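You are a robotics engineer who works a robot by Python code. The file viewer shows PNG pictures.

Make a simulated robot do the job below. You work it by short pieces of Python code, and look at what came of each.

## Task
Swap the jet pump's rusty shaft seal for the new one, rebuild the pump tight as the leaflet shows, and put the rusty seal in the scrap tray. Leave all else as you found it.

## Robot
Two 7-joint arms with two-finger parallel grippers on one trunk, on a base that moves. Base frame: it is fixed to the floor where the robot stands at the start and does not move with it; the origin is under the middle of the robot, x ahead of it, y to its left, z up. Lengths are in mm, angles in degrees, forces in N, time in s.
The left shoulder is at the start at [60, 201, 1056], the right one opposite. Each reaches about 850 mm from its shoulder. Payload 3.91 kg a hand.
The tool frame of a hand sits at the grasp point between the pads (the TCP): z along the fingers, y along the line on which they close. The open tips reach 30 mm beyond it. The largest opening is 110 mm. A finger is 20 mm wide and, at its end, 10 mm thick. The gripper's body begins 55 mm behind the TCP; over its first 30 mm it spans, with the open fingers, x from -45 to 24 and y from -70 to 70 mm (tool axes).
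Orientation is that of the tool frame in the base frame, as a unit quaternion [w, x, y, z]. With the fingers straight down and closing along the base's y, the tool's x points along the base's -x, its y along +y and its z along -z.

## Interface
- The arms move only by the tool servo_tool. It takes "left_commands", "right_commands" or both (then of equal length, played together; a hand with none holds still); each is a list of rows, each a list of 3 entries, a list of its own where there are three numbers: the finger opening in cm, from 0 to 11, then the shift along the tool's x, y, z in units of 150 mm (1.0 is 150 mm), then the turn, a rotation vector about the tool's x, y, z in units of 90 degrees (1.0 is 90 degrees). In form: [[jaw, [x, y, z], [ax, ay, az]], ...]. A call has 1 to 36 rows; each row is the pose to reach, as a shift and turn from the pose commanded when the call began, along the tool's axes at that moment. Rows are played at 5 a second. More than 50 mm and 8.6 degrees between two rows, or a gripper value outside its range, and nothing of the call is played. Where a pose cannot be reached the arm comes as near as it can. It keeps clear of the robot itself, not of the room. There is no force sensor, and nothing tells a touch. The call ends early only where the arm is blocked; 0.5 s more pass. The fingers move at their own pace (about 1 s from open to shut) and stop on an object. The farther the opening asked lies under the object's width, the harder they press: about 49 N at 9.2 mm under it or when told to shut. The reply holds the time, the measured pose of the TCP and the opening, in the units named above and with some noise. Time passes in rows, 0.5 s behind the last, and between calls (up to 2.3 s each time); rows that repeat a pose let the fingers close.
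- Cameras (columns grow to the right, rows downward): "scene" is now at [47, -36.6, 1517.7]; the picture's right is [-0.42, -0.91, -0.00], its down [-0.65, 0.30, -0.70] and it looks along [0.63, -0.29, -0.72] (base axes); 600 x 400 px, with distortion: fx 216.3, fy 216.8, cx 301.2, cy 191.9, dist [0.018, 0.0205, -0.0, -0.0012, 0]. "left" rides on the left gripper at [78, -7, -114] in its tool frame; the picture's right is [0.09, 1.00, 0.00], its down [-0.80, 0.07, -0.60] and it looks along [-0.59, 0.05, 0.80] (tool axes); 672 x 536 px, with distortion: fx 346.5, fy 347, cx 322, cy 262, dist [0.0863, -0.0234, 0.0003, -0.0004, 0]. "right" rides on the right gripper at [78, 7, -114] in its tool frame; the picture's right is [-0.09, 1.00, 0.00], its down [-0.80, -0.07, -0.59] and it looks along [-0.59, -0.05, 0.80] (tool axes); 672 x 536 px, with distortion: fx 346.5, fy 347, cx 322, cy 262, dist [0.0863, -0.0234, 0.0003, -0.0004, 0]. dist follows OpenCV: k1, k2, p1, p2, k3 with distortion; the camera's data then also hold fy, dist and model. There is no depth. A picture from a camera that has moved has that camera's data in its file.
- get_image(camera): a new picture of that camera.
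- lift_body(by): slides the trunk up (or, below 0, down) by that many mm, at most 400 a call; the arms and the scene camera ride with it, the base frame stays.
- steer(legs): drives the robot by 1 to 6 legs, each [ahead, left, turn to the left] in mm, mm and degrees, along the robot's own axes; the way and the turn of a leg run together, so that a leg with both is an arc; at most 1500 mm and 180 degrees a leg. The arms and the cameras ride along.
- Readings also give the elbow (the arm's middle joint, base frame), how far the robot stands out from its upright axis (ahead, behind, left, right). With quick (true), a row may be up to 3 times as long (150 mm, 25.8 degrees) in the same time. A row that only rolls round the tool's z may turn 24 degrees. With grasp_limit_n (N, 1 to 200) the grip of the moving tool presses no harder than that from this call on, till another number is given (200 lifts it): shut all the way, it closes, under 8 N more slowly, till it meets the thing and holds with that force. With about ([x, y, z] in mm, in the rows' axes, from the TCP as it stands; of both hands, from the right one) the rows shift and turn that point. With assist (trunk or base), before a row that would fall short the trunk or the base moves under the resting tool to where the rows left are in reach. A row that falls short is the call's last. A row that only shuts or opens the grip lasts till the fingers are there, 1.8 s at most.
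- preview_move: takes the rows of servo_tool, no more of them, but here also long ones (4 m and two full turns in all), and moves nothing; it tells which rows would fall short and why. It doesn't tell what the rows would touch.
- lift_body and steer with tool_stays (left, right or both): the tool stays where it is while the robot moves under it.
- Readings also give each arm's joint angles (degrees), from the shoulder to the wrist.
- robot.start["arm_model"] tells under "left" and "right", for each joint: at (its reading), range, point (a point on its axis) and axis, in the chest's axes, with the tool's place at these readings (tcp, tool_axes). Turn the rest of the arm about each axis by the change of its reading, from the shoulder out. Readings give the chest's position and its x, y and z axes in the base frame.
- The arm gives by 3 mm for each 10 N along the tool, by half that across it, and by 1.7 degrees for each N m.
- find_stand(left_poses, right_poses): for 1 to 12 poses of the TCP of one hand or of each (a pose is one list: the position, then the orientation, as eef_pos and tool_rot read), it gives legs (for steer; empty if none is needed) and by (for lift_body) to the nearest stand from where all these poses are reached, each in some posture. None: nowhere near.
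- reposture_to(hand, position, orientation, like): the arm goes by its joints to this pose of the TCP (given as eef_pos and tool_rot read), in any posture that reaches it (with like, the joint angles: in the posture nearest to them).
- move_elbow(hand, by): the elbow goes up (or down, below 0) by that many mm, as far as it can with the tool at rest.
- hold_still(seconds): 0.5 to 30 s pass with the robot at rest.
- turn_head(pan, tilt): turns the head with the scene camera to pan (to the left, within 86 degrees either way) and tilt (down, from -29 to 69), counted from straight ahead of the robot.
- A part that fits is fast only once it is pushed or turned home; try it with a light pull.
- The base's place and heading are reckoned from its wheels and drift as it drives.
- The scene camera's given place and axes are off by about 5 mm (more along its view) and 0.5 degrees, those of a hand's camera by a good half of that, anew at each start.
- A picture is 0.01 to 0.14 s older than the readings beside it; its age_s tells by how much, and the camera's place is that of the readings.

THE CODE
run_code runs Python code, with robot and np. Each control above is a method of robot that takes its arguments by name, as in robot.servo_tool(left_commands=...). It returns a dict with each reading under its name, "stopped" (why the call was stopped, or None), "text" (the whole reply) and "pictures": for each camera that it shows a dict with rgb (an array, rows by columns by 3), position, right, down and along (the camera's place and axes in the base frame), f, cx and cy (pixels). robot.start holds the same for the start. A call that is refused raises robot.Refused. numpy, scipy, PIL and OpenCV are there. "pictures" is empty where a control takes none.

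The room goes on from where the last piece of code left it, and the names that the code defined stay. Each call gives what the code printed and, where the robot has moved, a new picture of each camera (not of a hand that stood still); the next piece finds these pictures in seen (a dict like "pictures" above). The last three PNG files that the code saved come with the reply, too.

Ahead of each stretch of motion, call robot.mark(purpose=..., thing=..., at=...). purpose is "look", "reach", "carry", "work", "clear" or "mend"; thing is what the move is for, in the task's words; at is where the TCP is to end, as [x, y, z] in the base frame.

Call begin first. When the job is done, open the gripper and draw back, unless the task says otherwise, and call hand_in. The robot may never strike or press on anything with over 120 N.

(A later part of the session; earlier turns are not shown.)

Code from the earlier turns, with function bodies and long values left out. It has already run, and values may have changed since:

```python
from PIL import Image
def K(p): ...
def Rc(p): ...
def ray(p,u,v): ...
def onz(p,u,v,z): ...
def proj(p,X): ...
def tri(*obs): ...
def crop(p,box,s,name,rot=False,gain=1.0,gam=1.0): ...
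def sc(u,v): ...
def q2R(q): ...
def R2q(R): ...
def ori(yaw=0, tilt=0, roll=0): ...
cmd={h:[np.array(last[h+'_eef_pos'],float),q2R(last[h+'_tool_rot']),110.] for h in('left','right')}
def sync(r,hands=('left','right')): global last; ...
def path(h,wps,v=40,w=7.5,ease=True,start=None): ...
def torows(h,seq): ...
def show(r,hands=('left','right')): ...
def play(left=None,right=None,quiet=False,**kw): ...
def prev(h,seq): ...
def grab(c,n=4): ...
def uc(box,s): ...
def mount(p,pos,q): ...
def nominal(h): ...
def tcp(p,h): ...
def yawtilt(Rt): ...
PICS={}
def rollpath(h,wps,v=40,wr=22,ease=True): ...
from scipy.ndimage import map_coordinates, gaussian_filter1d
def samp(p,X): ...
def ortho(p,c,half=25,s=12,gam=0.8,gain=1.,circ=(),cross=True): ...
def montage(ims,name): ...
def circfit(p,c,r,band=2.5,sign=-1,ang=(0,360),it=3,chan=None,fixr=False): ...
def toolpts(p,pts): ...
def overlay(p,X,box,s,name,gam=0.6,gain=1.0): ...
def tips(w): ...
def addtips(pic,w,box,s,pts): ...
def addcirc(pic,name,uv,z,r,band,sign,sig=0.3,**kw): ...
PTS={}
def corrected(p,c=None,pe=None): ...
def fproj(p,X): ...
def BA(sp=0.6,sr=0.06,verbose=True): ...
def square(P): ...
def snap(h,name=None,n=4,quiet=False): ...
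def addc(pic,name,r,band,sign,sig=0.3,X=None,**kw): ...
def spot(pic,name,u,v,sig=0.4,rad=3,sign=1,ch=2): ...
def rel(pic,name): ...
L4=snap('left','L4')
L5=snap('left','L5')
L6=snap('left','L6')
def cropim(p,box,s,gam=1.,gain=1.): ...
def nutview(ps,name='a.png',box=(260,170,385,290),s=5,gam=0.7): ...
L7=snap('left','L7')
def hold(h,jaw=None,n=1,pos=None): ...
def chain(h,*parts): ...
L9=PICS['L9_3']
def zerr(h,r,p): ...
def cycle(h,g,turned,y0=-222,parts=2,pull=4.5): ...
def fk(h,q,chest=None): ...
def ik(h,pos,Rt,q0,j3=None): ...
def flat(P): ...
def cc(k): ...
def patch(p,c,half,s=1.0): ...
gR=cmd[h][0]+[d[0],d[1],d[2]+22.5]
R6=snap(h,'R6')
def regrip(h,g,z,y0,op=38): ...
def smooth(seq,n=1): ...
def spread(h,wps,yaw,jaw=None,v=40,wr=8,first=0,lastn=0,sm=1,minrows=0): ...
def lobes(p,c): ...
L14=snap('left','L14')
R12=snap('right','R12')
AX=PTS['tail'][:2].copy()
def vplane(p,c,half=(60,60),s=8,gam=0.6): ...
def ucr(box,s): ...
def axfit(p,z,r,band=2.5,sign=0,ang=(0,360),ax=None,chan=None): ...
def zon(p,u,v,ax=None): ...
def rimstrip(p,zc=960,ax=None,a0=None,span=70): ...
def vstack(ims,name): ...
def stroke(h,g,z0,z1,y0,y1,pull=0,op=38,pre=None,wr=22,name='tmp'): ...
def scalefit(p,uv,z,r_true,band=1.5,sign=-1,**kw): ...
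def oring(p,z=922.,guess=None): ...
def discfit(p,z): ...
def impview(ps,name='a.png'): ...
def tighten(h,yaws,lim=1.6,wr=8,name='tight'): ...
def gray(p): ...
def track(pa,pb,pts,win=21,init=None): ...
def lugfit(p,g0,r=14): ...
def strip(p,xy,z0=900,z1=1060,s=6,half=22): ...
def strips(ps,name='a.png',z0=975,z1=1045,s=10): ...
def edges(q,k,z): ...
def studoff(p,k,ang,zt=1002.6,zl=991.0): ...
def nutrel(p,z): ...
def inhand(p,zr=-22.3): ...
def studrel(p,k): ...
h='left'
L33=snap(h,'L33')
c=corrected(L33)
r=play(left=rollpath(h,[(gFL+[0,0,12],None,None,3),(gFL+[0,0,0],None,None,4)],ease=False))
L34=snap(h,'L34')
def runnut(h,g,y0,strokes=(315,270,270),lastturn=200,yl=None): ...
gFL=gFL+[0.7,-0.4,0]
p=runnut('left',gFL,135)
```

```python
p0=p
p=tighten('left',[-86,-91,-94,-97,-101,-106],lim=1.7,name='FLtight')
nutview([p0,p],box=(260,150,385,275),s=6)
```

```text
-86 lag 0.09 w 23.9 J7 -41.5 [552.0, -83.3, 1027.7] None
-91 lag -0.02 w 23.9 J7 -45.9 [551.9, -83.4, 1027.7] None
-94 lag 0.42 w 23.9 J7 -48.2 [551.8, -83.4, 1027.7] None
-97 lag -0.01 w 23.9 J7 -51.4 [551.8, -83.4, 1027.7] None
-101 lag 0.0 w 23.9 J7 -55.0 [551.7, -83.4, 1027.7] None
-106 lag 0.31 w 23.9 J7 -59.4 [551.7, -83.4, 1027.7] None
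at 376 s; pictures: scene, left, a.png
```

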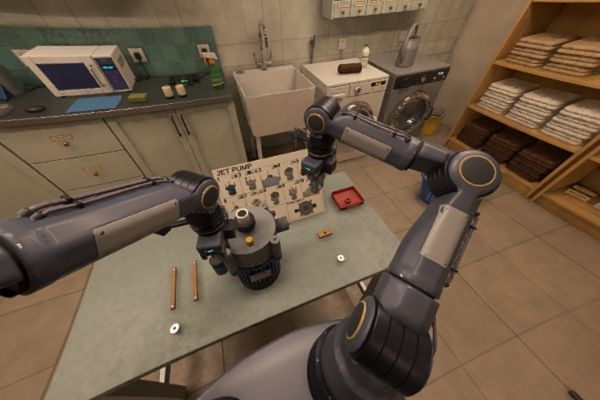

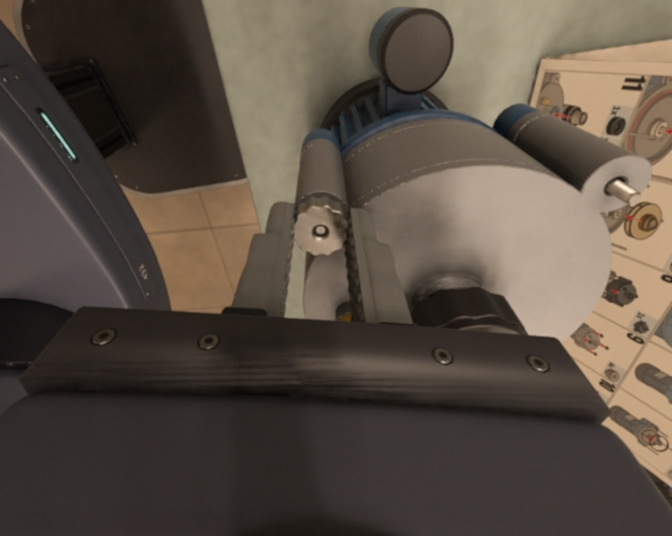

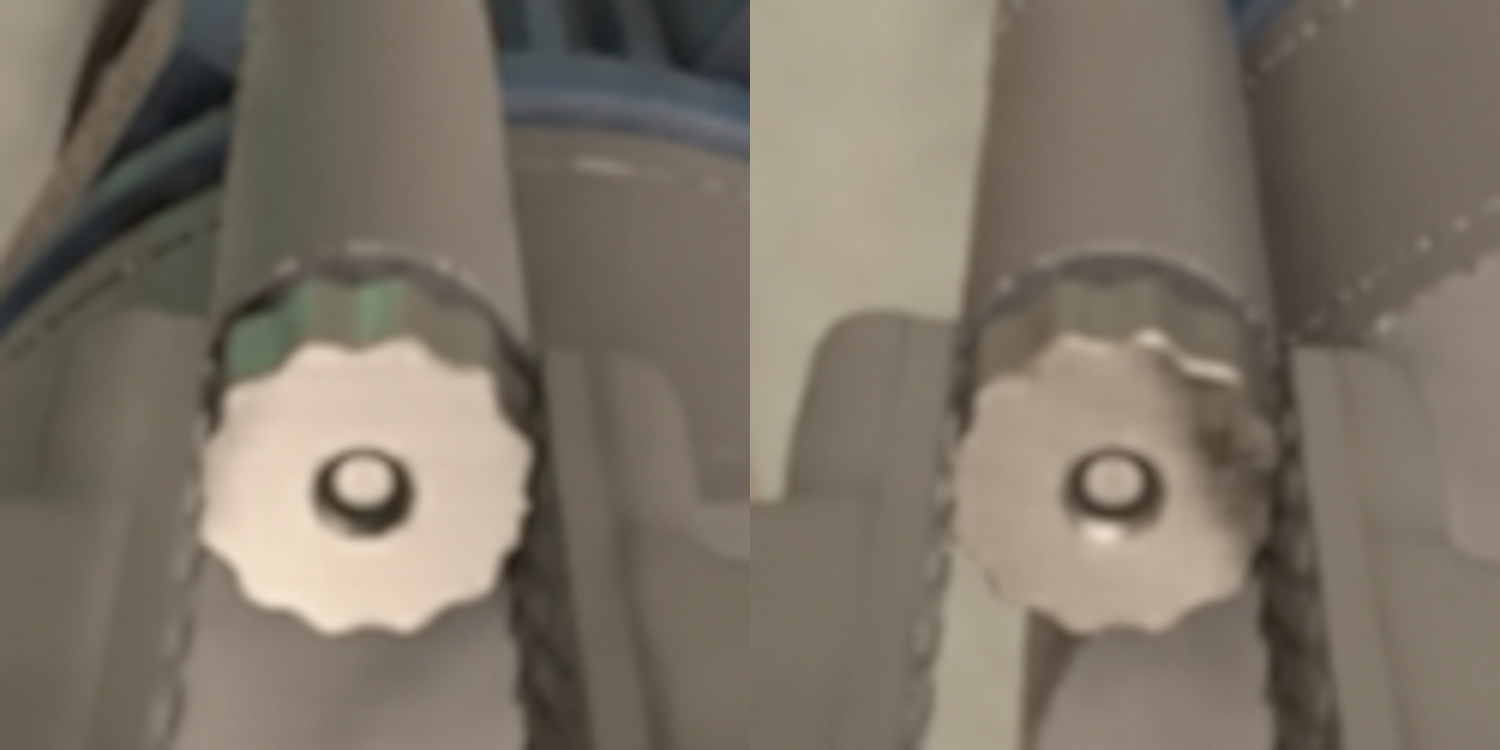

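```python
def lobeoff(p):
    c=corrected(p); X=p['tcp']+[0,0,-22.3]; yaw=yawtilt(p['Rt'])[0]
    a=circfit(c,X,3.8,1.3,0,it=3)[0]; th=np.radians(np.r_[yaw+180+np.arange(-45,45,1.)]); rs=np.arange(10.5,15,0.1)
    V=samp(c,a+np.stack([np.cos(th)[:,None]*rs,np.sin(th)[:,None]*rs,0*th[:,None]*rs],-1)).mean(-1)
    return V
def tighten2(h,yaws,lim=1.5,name='tight'):
    ps=[]
    for y in yaws:
        r=play(**{h:rollpath(h,[(None,y,None)],wr=8,ease=False)},quiet=True); p=snap(h,name,quiet=True); ps.append(p)
        e=((cmd[h][1].inv()*p['Rt']).as_rotvec(degrees=True)[2]+(cmd[h][1].inv()*p['eefR']).as_rotvec(degrees=True)[2])/2
        print(y,'lag',round(-e,2),'w',r[h+'_gripper_width'],'J7',r[h+'_joint angles'][6],r[h+'_eef_pos'],r['stopped'])
        if -e>lim or r['stopped']: break
    return ps
ps=tighten2('left',[-116,-126,-136,-146],lim=0.9)
nutview([p]+ps,box=(285,190,355,265),s=5)
```

```text
-116 lag 0.29 w 23.9 J7 -68.6 [551.6, -83.3, 1027.6] None
-126 lag 0.25 w 23.9 J7 -77.8 [551.8, -83.9, 1026.8] None
-136 lag 0.49 w 23.9 J7 -87.0 [551.7, -83.8, 1026.8] None
-146 lag 0.66 w 23.9 J7 -96.1 [551.7, -83.7, 1026.8] None
at 379 s; pictures: scene, left, a.png
```

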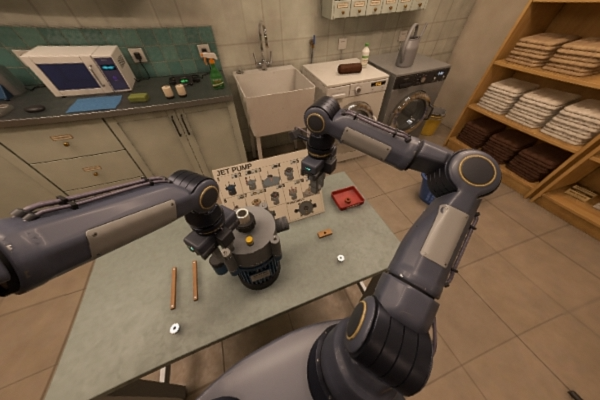

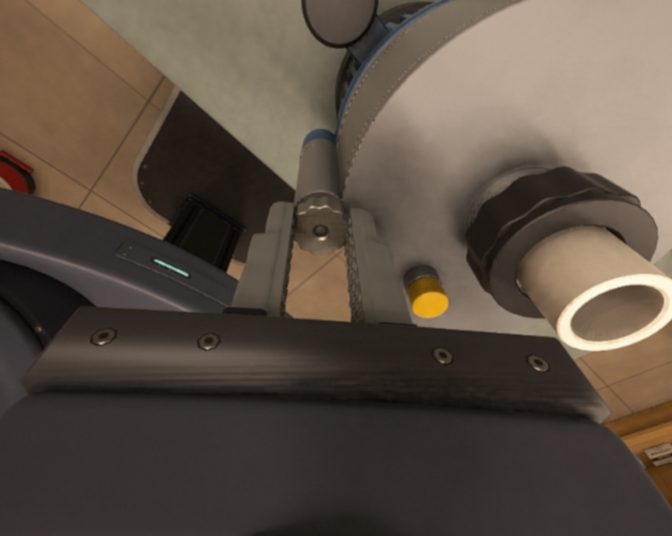

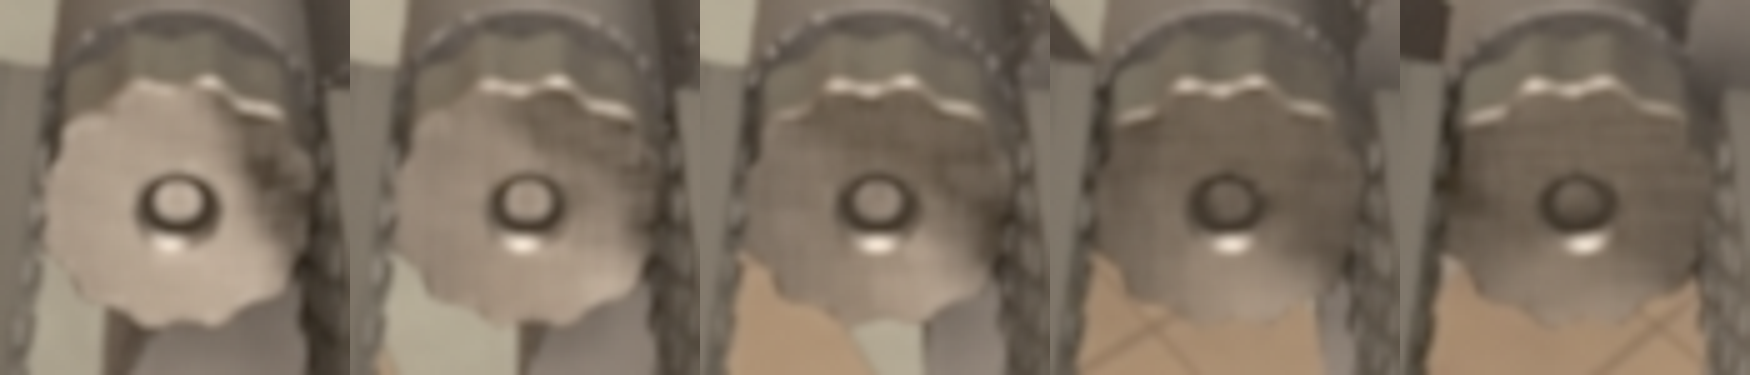

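```python
ps2=tighten2('left',[-153,-160,-167,-174],lim=1.2)
nutview([ps[-1]]+ps2,box=(285,190,355,265),s=5)
```

```text
-153 lag 0.7 w 23.9 J7 -102.6 [551.8, -83.7, 1026.8] None
-160 lag 0.78 w 23.9 J7 -109.4 [551.7, -83.7, 1026.8] None
-167 lag 0.86 w 23.9 J7 -115.8 [551.7, -83.7, 1026.8] None
-174 lag 0.62 w 23.9 J7 -122.3 [551.7, -83.6, 1026.8] None
at 381 s; pictures: scene, left, a.png
```

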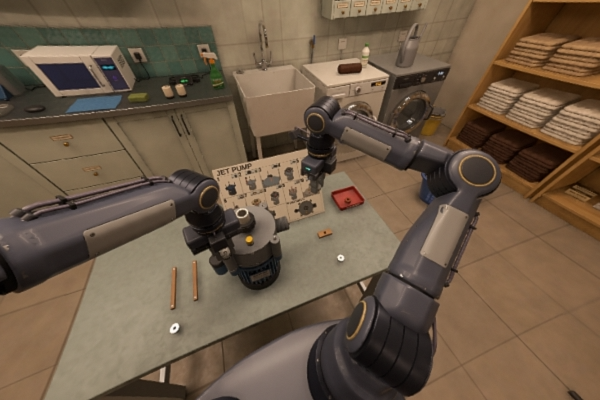

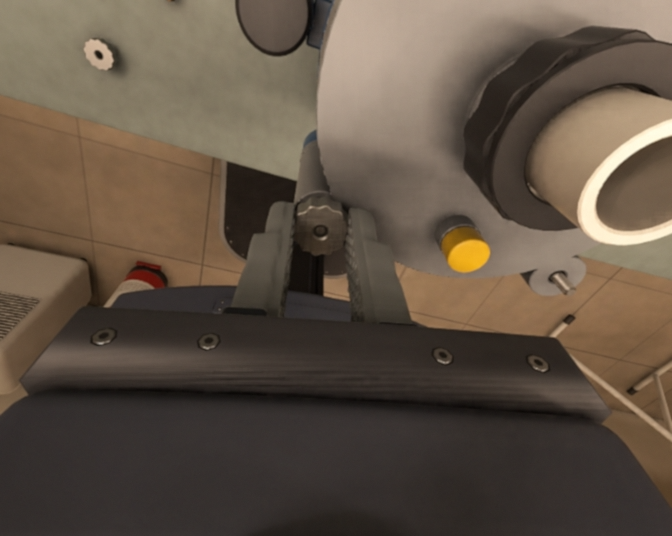

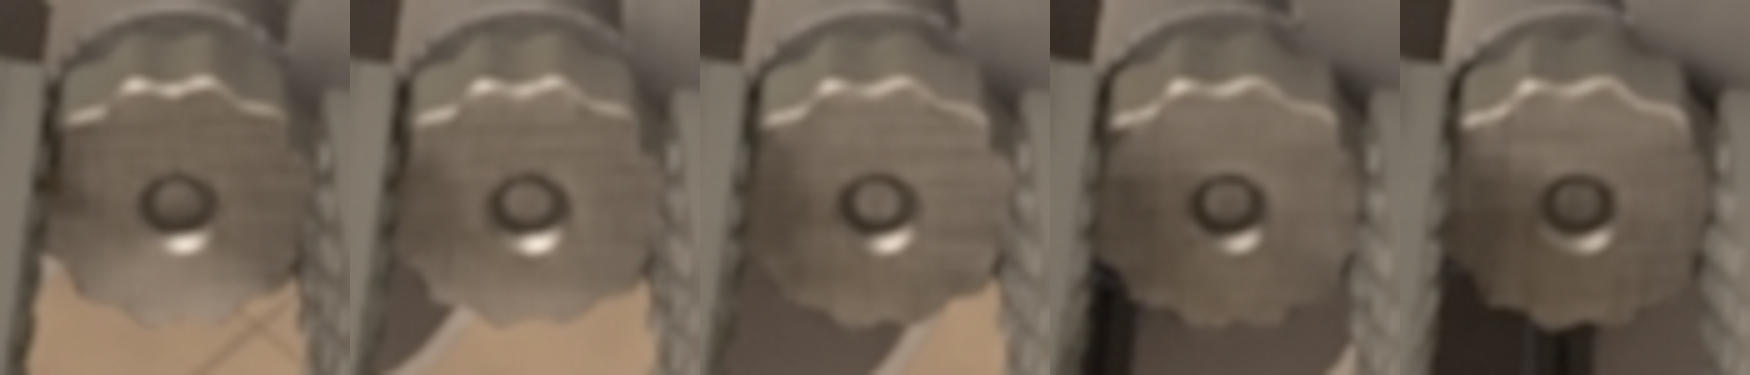

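```python
ps3=tighten2('left',[-184,-194,-204,-214],lim=1.3)
nutview([ps2[-1]]+ps3,box=(285,190,355,265),s=5)
```

```text
-184 lag 0.7 w 23.9 J7 -131.3 [551.7, -83.5, 1026.8] None
-194 lag 0.61 w 23.9 J7 -140.6 [551.7, -83.4, 1026.7] None
-204 lag 0.57 w 24.2 J7 -149.8 [550.8, -83.3, 1026.2] None
-214 lag 1.04 w 24.2 J7 -158.5 [550.8, -83.2, 1026.2] None
at 384 s; pictures: scene, left, a.png
```

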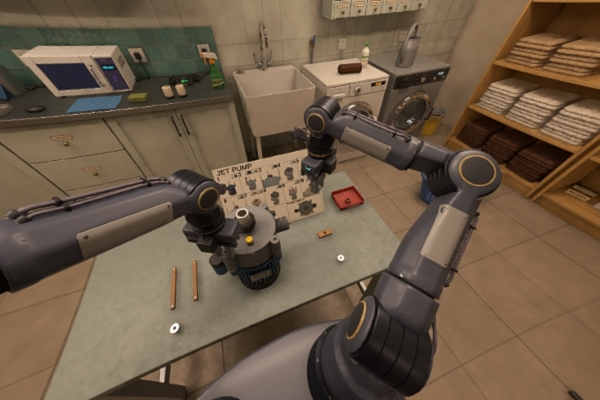

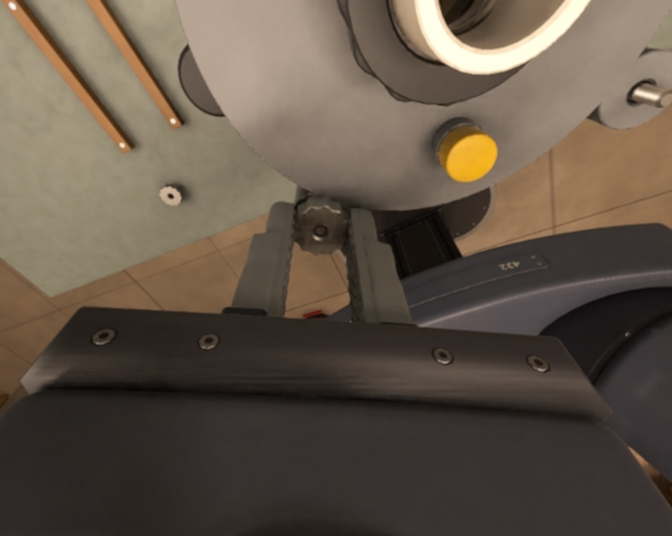

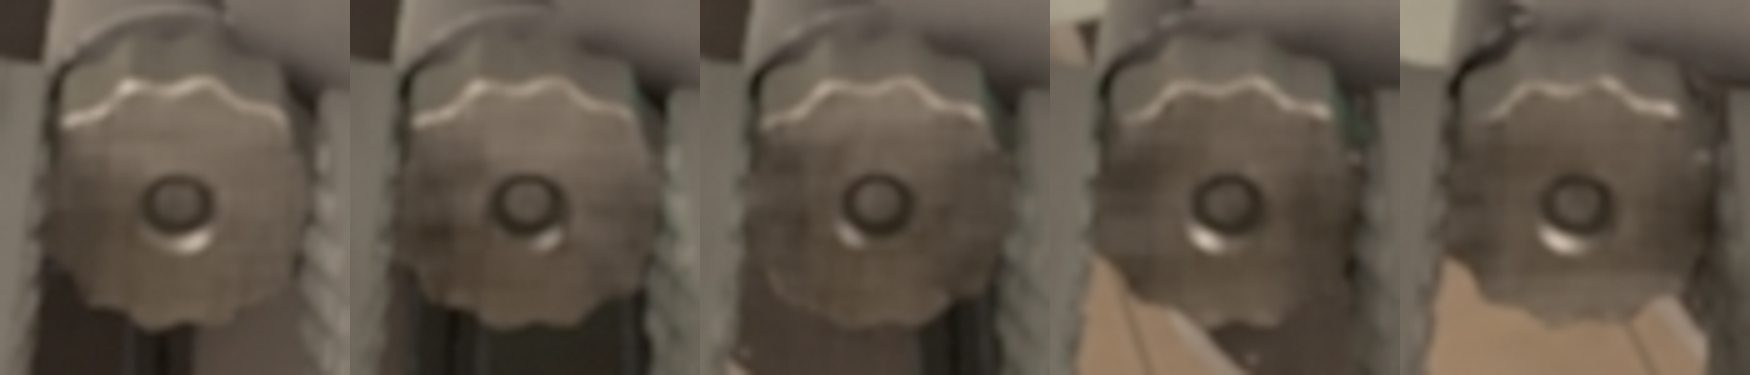

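```python
def centered(p,s=22):
    c=corrected(p); X=p['tcp']+[0,0,-22.3]; a=circfit(c,X,3.8,1.3,0,it=3)[0]; u,v=proj(c,a)[0]
    n=int(26*s); g_=(np.arange(n)+.5)/s-13; U,V=np.meshgrid(u+g_,v+g_)
    im=np.stack([map_coordinates(p['rgb'][...,k],[V,U],order=3) for k in range(3)],-1); im=im/np.percentile(im,98)
    return Image.fromarray((np.clip(im,0,1)**0.8*255).astype(np.uint8))
vstack([cropim(np.hstack([np.array(cropim(q,(285,185,355,265),6,0.6)) for q in(L4,ps3[2],L14,ps3[3])]),(0,0,1680,480),1)],'a.png')
montage([centered(q,16) for q in(L4,ps3[2],L7,L9)],'b.png')
```

```text
at 384 s; pictures: a.png, b.png
```

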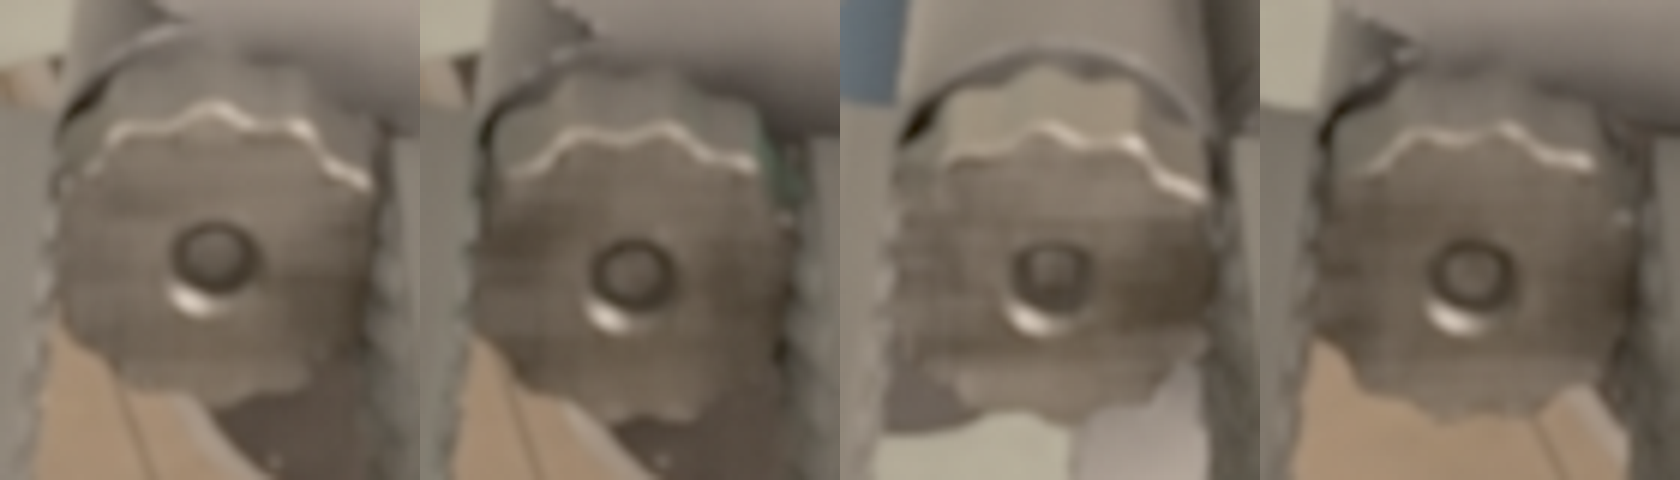

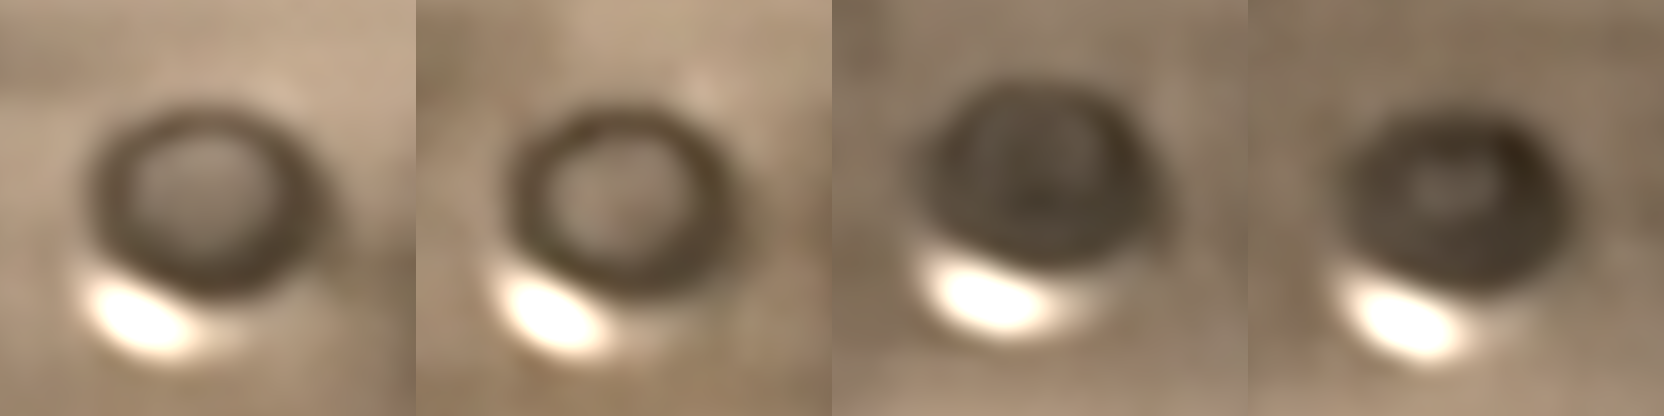

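```python
h='left'
r=play(left=chain(h,lambda:rollpath(h,[(gFL,-213.3,None)],ease=False),lambda:hold(h,38),lambda:rollpath(h,[(None,11,None)],wr=23),lambda:hold(h,0))); p=snap(h,'tmp')
ps4=tighten2('left',[-5,-15,-20,-24,-28,-34],lim=1.5)
nutview([p]+ps4,box=(285,190,355,265),s=3.8)
```

```text
left pos [550.7, -83.7, 1026.0] err [ 0.  -2.3 -0.5] rerr [-0.3 -0.  -0.3] w 23.9 J [-51.3, 27.6, -21.7, 102.9, -8.4, 62.1, 47.1]
tmp left camTCP [ 552.93  -82.3  1027.05] err [ 2.23 -0.9   0.55] rerr [-0.29  0.06 -0.28] yaw/tilt (11.28, array([-0.12,  0.28]))
-5 lag 0.79 w 23.9 J7 33.3 [550.6, -83.4, 1025.9] None
-15 lag 1.05 w 23.9 J7 24.5 [550.6, -83.3, 1025.9] None
-20 lag 1.27 w 24.0 J7 20.2 [550.5, -83.2, 1025.9] None
-24 lag 1.44 w 24.0 J7 16.6 [550.5, -83.1, 1025.9] None
-28 lag 1.39 w 24.0 J7 13.0 [550.5, -83.1, 1025.9] None
-34 lag 1.6 w 24.2 J7 7.8 [550.5, -83.0, 1025.9] None
at 391 s; pictures: scene, left, a.png
```

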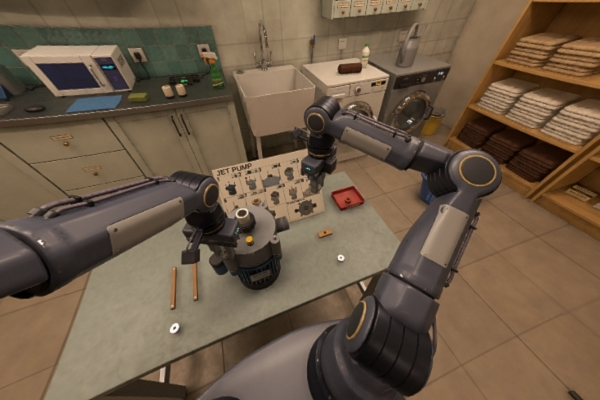

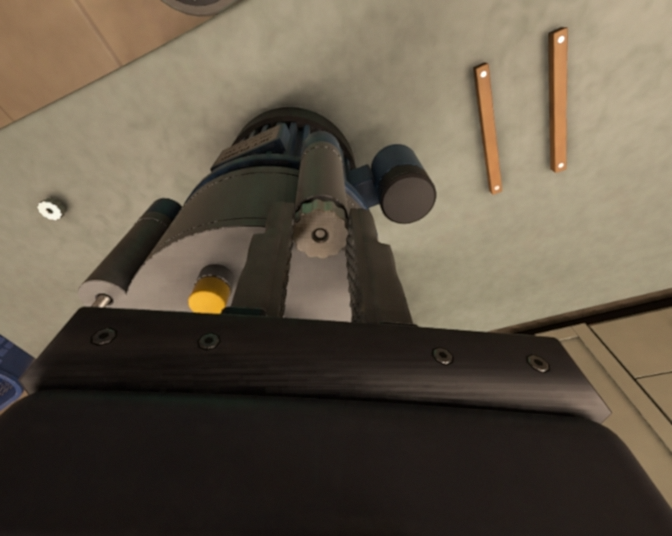

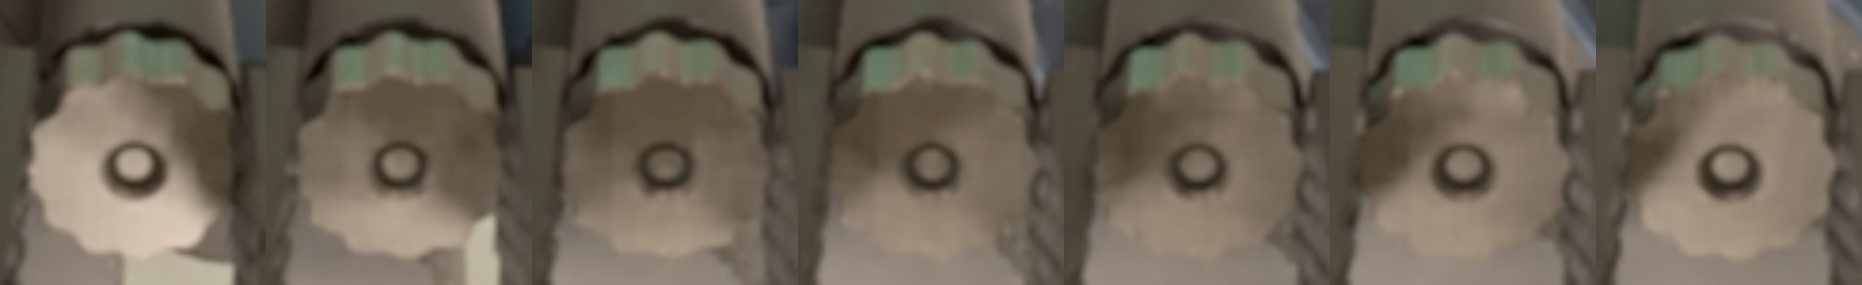

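```python
def recess(p,X=None):
    c=corrected(p); X=p['tcp']+[0,0,-22.3] if X is None else np.array(X)
    a=circfit(c,X,3.9,2.0,1,it=4); b=circfit(c,a[0],2.1,1.3,-1,it=4,fixr=True)
    d=a[0]-c['position']; t=np.linalg.norm(d[:2])/-d[2]; u=d[:2]/np.linalg.norm(d[:2]); o=(b[0]-a[0])[:2]
    return round(-(o@u)/t,2),round(o[0]*u[1]-o[1]*u[0],2),round(a[1],2),round(a[2],2),round(b[2],2)
for nm,k in(('L1','FL'),('L1','FR'),('L2','FL'),('L2','BL'),('R2','BR'),('R3','BR'),('L3','FR'),('L3','FL'),('R11','FR'),('R4','BR')): print('tight',nm,k,recess(PICS[nm],PTS[k]))
print('L4 tight',recess(L4),'R12',recess(R12),'\nL5 930',recess(L5),'L6 763',recess(L6))
print('1055',recess(p0)); print('1096',recess(PICS['FLtight']))
for t,q in zip((1106,1116,1126,1136,1143,1150,1157,1164,1174,1184,1194,1204),ps+ps2+ps3): print(t,recess(q))
print('regrip',recess(p))
for t,q in zip((1220,1230,1235,1239,1243,1249),ps4): print(t,recess(q))
```

```text
tight L1 FL (np.float64(0.85), np.float64(-0.04), np.float64(3.77), 0.1, 0.0)
tight L1 FR (np.float64(1.06), np.float64(-0.0), np.float64(3.89), 0.1, 0.0)
tight L2 FL (np.float64(0.88), np.float64(0.03), np.float64(3.73), 0.1, 0.0)
tight L2 BL (np.float64(0.46), np.float64(0.05), np.float64(3.56), 0.1, 0.1)
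tight R2 BR (np.float64(1.86), np.float64(0.04), np.float64(3.95), 0.1, 0.0)
tight R3 BR (np.float64(1.22), np.float64(0.15), np.float64(3.82), 0.1, 0.09)
tight L3 FR (np.float64(0.76), np.float64(0.3), np.float64(3.58), 0.19, 0.09)
tight L3 FL (np.float64(0.32), np.float64(0.16), np.float64(3.36), 0.01, 0.1)
tight R11 FR (np.float64(0.75), np.float64(0.33), np.float64(3.6), 0.15, 0.11)
tight R4 BR (np.float64(0.64), np.float64(0.27), np.float64(3.6), 0.1, 0.1)
L4 tight (np.float64(0.68), np.float64(0.09), np.float64(3.37), 0.09, 0.21) R12 (np.float64(0.78), np.float64(0.05), np.float64(3.4), 0.0, 0.19) 
L5 930 (np.float64(1.97), np.float64(-0.02), np.float64(3.96), 0.09, 0.09) L6 763 (np.float64(1.25), np.float64(0.09), np.float64(3.56), 0.2, 0.1)
1055 (np.float64(1.64), np.float64(-0.02), np.float64(3.97), 0.1, 0.01)
1096 (np.float64(1.01), np.float64(0.12), np.float64(3.71), 0.2, 0.0)
1106 (np.float64(0.52), np.float64(-0.05), np.float64(3.43), 0.1, 0.0)
1116 (np.float64(0.67), np.float64(0.07), np.float64(3.54), 0.21, 0.1)
1126 (np.float64(0.52), np.float64(-0.25), np.float64(3.42), 0.1, 0.11)
1136 (np.float64(0.43), np.float64(0.05), np.float64(3.42), 0.1, 0.1)
1143 (np.float64(0.45), np.float64(0.09), np.float64(3.45), 0.1, 0.1)
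1150 (np.float64(0.47), np.float64(0.06), np.float64(3.46), 0.1, 0.1)
1157 (np.float64(0.52), np.float64(0.07), np.float64(3.4), 0.1, 0.1)
1164 (np.float64(0.43), np.float64(0.05), np.float64(3.34), 0.0, 0.11)
1174 (np.float64(0.6), np.float64(0.08), np.float64(3.48), 0.1, 0.1)
1184 (np.float64(0.63), np.float64(0.05), np.float64(3.35), 0.0, 0.1)
1194 (np.float64(0.52), np.float64(0.09), np.float64(3.37), 0.0, 0.2)
1204 (np.float64(0.46), np.float64(0.06), np.float64(3.41), 0.1, 0.12)
regrip (np.float64(1.64), np.float64(-0.0), np.float64(3.98), 0.1, 0.0)
1220 (np.float64(0.47), np.float64(0.03), np.float64(3.4), 0.01, 0.01)
1230 (np.float64(0.48), np.float64(-0.05), np.float64(3.42), 0.09, 0.1)
1235 (np.float64(0.49), np.float64(-0.04), np.float64(3.42), 0.0, 0.08)
1239 (np.float64(0.72), np.float64(-0.15), np.float64(3.56), 0.1, 0.02)
1243 (np.float64(1.43), np.float64(-0.18), np.float64(3.85), 0.1, 0.0)
1249 (np.float64(1.55), np.float64(-0.05), np.float64(3.94), 0.09, 0.08)
at 391 s; pictures: none, as the robot has not moved
```

```python
h='left'
r=play(left=rollpath(h,[(gFL+[0,0,4.5],-32.8,None,4)],ease=False),quiet=True); p=snap(h,'tmp'); ez=zerr(h,r,p); print('pull',ez)
assert ez<-2.5
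robot.mark(purpose='clear',thing='thumb nut (front left)',at=(gFL+[0,0,35]).tolist())
r=play(left=chain(h,lambda:hold(h,pos=gFL),lambda:hold(h,44),lambda:rollpath(h,[(gFL+[0,0,32],None,None,16)],ease=False)),quiet=True); L35=snap(h,'L35')
robot.mark(purpose='carry',thing='thumb nut (back right)',at=gR.tolist())
sl=spread('left',[((548,10,1055),),((542,130,980),),((540,140,830),),((540,140,795),25)],90)
gBR=np.array([674.0,-223.3,1026.3])
sr=chain('right',lambda:hold('right',n=3),lambda:spread('right',[(gBR+[0,-10,54],22),(gBR+[0,0,52],10)],205))
print(len(sl),len(sr))
r=play(left=sl,right=sr)
L36=snap('left','L36');R57=snap('right','R57')
a=inhand(R57);b=studrel(R57,'BR');n=nutrel(L36,731.7);print(a[:3],b[:3],n[:3])
montage([a[3],b[3],b[4],n[3],cropim(L35,(280,160,370,250),4,0.7)],'a.png')
```

```text
tmp left camTCP [ 552.2   -81.59 1027.03] err [ 1.5  -0.19 -3.97] rerr [-0.16  0.21 -0.02] yaw/tilt (-32.78, array([-0.09,  0.25]))
pull -4.721692111592574
L35 left camTCP [ 550.03  -80.87 1057.85] err [-0.67  0.53 -0.65] rerr [-0.17  0.27 -0.21] yaw/tilt (-32.59, array([-0.14,  0.29]))
16 13
left pos [540.8, 137.8, 793.4] err [ 0.8 -2.2 -1.6] rerr [-0.1  0.2 -0. ] w 44.4 J [-15.1, 45.4, -33.0, 121.4, 12.3, 15.2, 69.8]
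right pos [674.4, -222.2, 1078.5] err [0.4 1.1 0.2] rerr [ 0.1  0.2 -0.1] w 24.0 J [18.5, 53.4, 76.1, 77.6, -63.6, 102.4, -153.0]
L36 left camTCP [542.13 138.64 792.51] err [ 2.13 -1.36 -2.49] rerr [-0.06  0.22 -0.17] yaw/tilt (90.17, array([-0.06, -0.22]))
R57 right camTCP [ 675.59 -223.49 1078.86] err [ 1.59 -0.19  0.56] rerr [0.01 0.18 0.1 ] yaw/tilt (-155.1, array([0.16, 0.08]))
(array([0.32, 0.61]), array([-0.41, -0.29]), np.float64(3.63)) (array([ -0.74,  -0.96, -87.86]), array([ -1.44,  -0.96, -87.86]), np.float64(4.68)) (array([  0.15863202,   1.10375753, -60.80833866]), array([  0.19875743,   1.030699  , -60.80833866]), np.float64(3.8896776839342504))
at 397 s; pictures: scene, right, left, a.png
```

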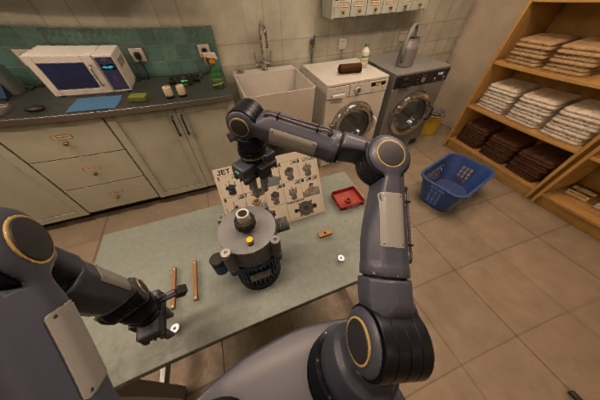

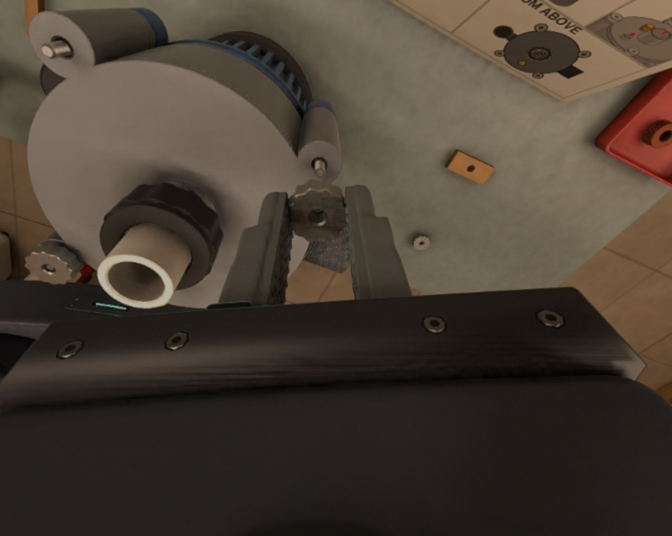

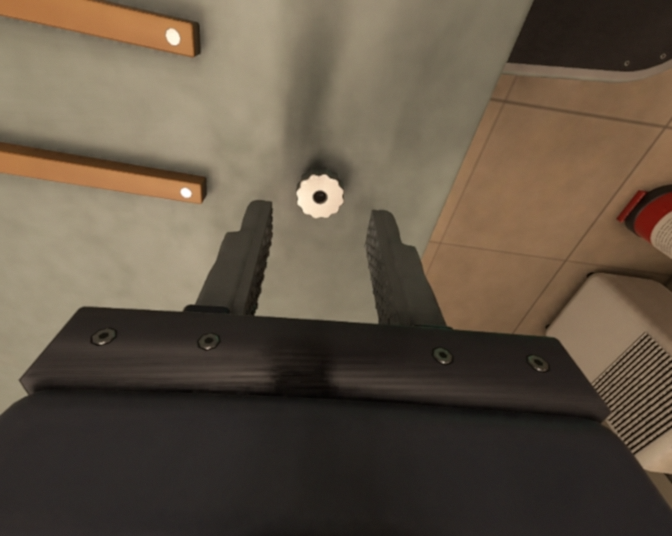

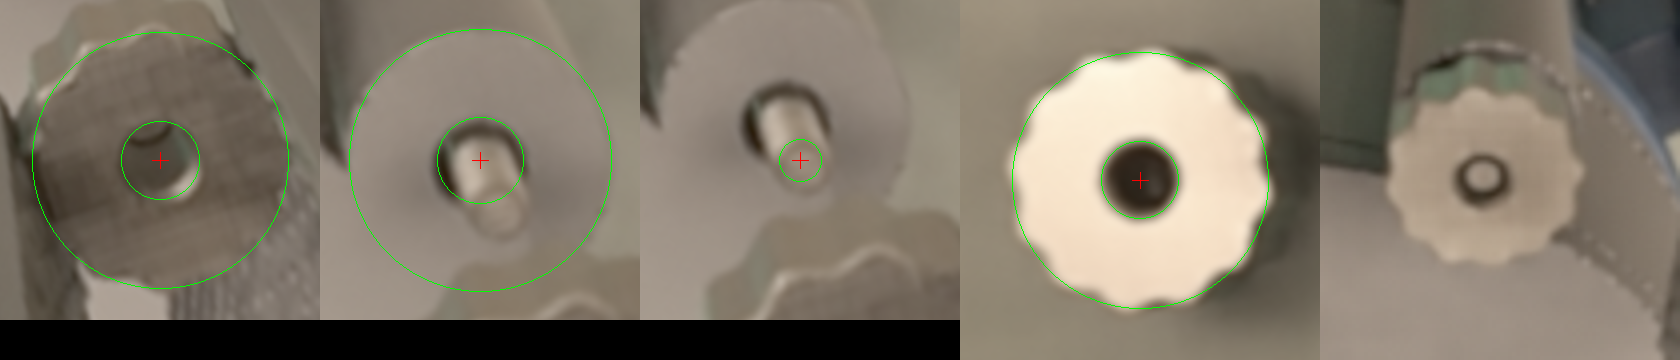

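```python
gBR=gBR+[-1.0,-1.0,0]
gl=cmd['left'][0]+[0.2,1.1,0]; gl[2]=754.8
sl=chain('left',lambda:rollpath('left',[(gl,None,38,11)],ease=False),lambda:hold('left',0))
sr=rollpath('right',[(gBR+[0,0,15],None,None,10)],ease=False)
r=play(left=sl,right=sr); R58=snap('right','R58')
def viaTail(p,k):
    c=corrected(p); a=circfit(c,PTS['tail'],16.5,2.5,-1); return (a[0]-PTS['tail']+PTS[k]-p['tcp']).round(2),round(a[1],2),round(a[2],2)
def viaCasing(p,k,ang):
    c=corrected(p); a=circfit(c,[*AX,991],82.5,3,0,ang=ang,fixr=True); return (a[0]-[*AX,991]+PTS[k]-p['tcp']).round(2),round(a[2],2)
def viaLug(p,k,span=70):
    c=corrected(p); yaw=yawtilt(p['Rt'])[0]; a=circfit(c,[*p['tcp'][:2],991],13.1,2.2,0,ang=(yaw+180-span,yaw+180+span),fixr=True,it=4); return (a[0]-p['tcp']).round(2),round(a[2],2)
for q in(R57,R58): print(viaTail(q,'BR'),viaCasing(q,'BR',(-30,50)),viaLug(q,'BR'))
nutview([R6,R58],box=(260,140,385,265),s=6)
```

```text
left pos [541.6, 139.1, 755.5] err [ 1.4 -2.   0.7] rerr [-0.2  0.1 -0.2] w 24.2 J [-9.4, 51.5, -28.6, 119.4, 13.6, 9.9, 68.4]
right pos [672.1, -224.2, 1041.5] err [-0.9  0.1  0.2] rerr [ 0.1  0.2 -0.1] w 24.0 J [20.8, 55.1, 74.4, 82.2, -65.0, 97.9, -151.6]
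R58 right camTCP [ 673.85 -224.15 1040.9 ] err [ 0.85  0.15 -0.4 ] rerr [ 0.    0.22 -0.05] yaw/tilt (-154.95, array([0.2, 0.1]))
(array([ -2.25,  -0.46, -75.24]), np.float64(16.76), 0.07) (array([ -0.58,  -0.67, -75.24]), 0.14) (array([ -0.74,  -0.73, -87.86]), 0.1)
(array([  0.51,  -0.12, -37.28]), np.float64(16.67), 0.1) (array([  1.04,   0.08, -37.28]), 0.16) (array([  0.71,   0.75, -49.9 ]), 0.3)
at 399 s; pictures: scene, right, left, a.png
```

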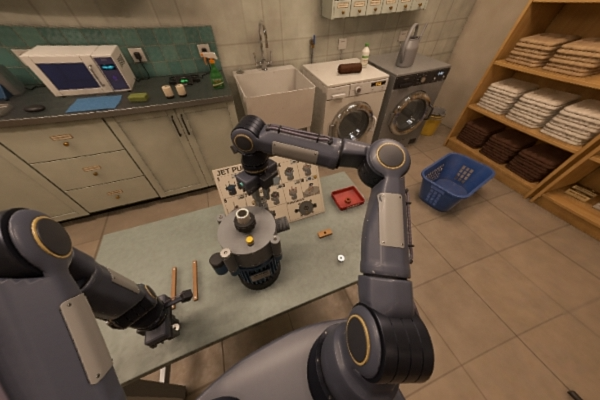

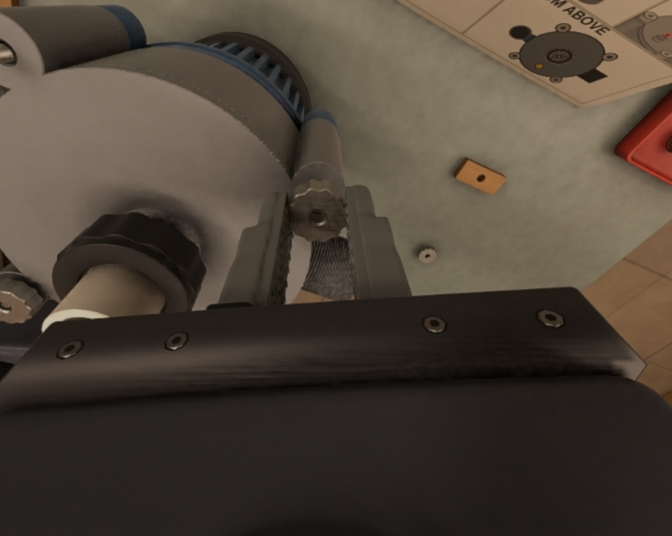

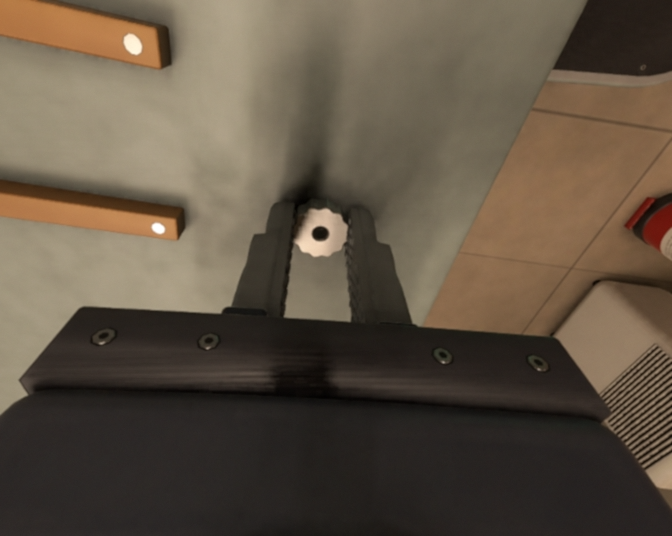

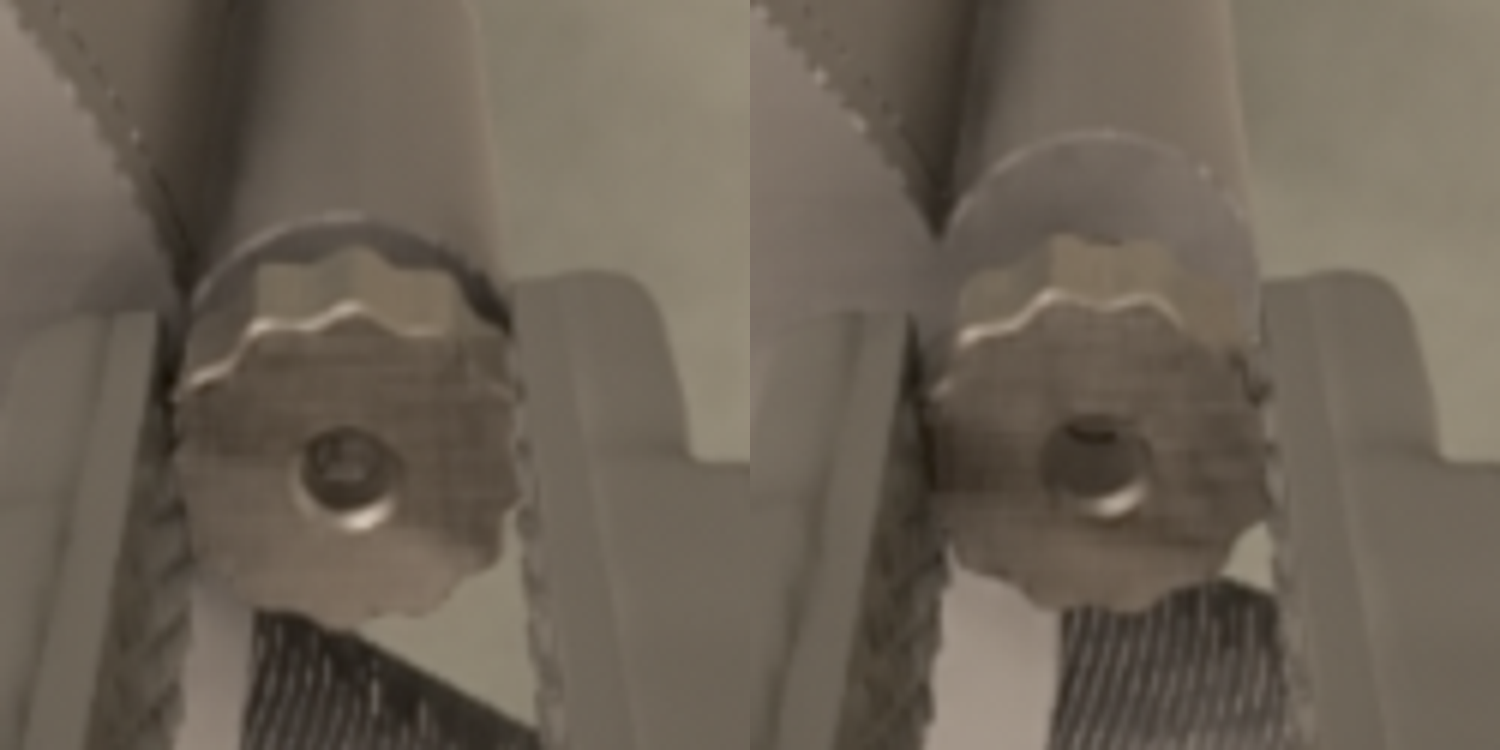

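```python
gBR=gBR+[0.6,0.1,0]; h='right'
sr=rollpath(h,[(gBR+[0,0,12],None,None,3),(gBR+[0,0,0],None,None,4)],ease=False)
sl=spread('left',[(gl+[0,0,40],20),((575,130,980),),((640,90,1078),)],140,first=1)
r=play(left=sl,right=sr); R59=snap(h,'R59'); ez=zerr(h,r,R59); print(ez)
nutview([R6,R59],box=(260,140,385,265),s=6)
```

```text
left pos [639.3, 88.5, 1079.9] err [-0.7 -1.5  1.9] rerr [-0.  -0.1 -0. ] w 24.2 J [-55.2, 36.8, -69.4, 87.7, 14.8, 74.7, 128.0]
right pos [672.3, -223.3, 1029.4] err [-1.3  0.9  3.1] rerr [ 0.1 -0.1  0. ] w 24.0 J [21.6, 56.8, 74.7, 83.2, -66.4, 97.4, -150.9]
R59 right camTCP [ 671.41 -224.42 1027.95] err [-2.19 -0.22  1.65] rerr [ 0.13 -0.03  0.12] yaw/tilt (-155.12, array([-0.08,  0.11]))
2.6169197246613294
at 402 s; pictures: scene, right, left, a.png
```

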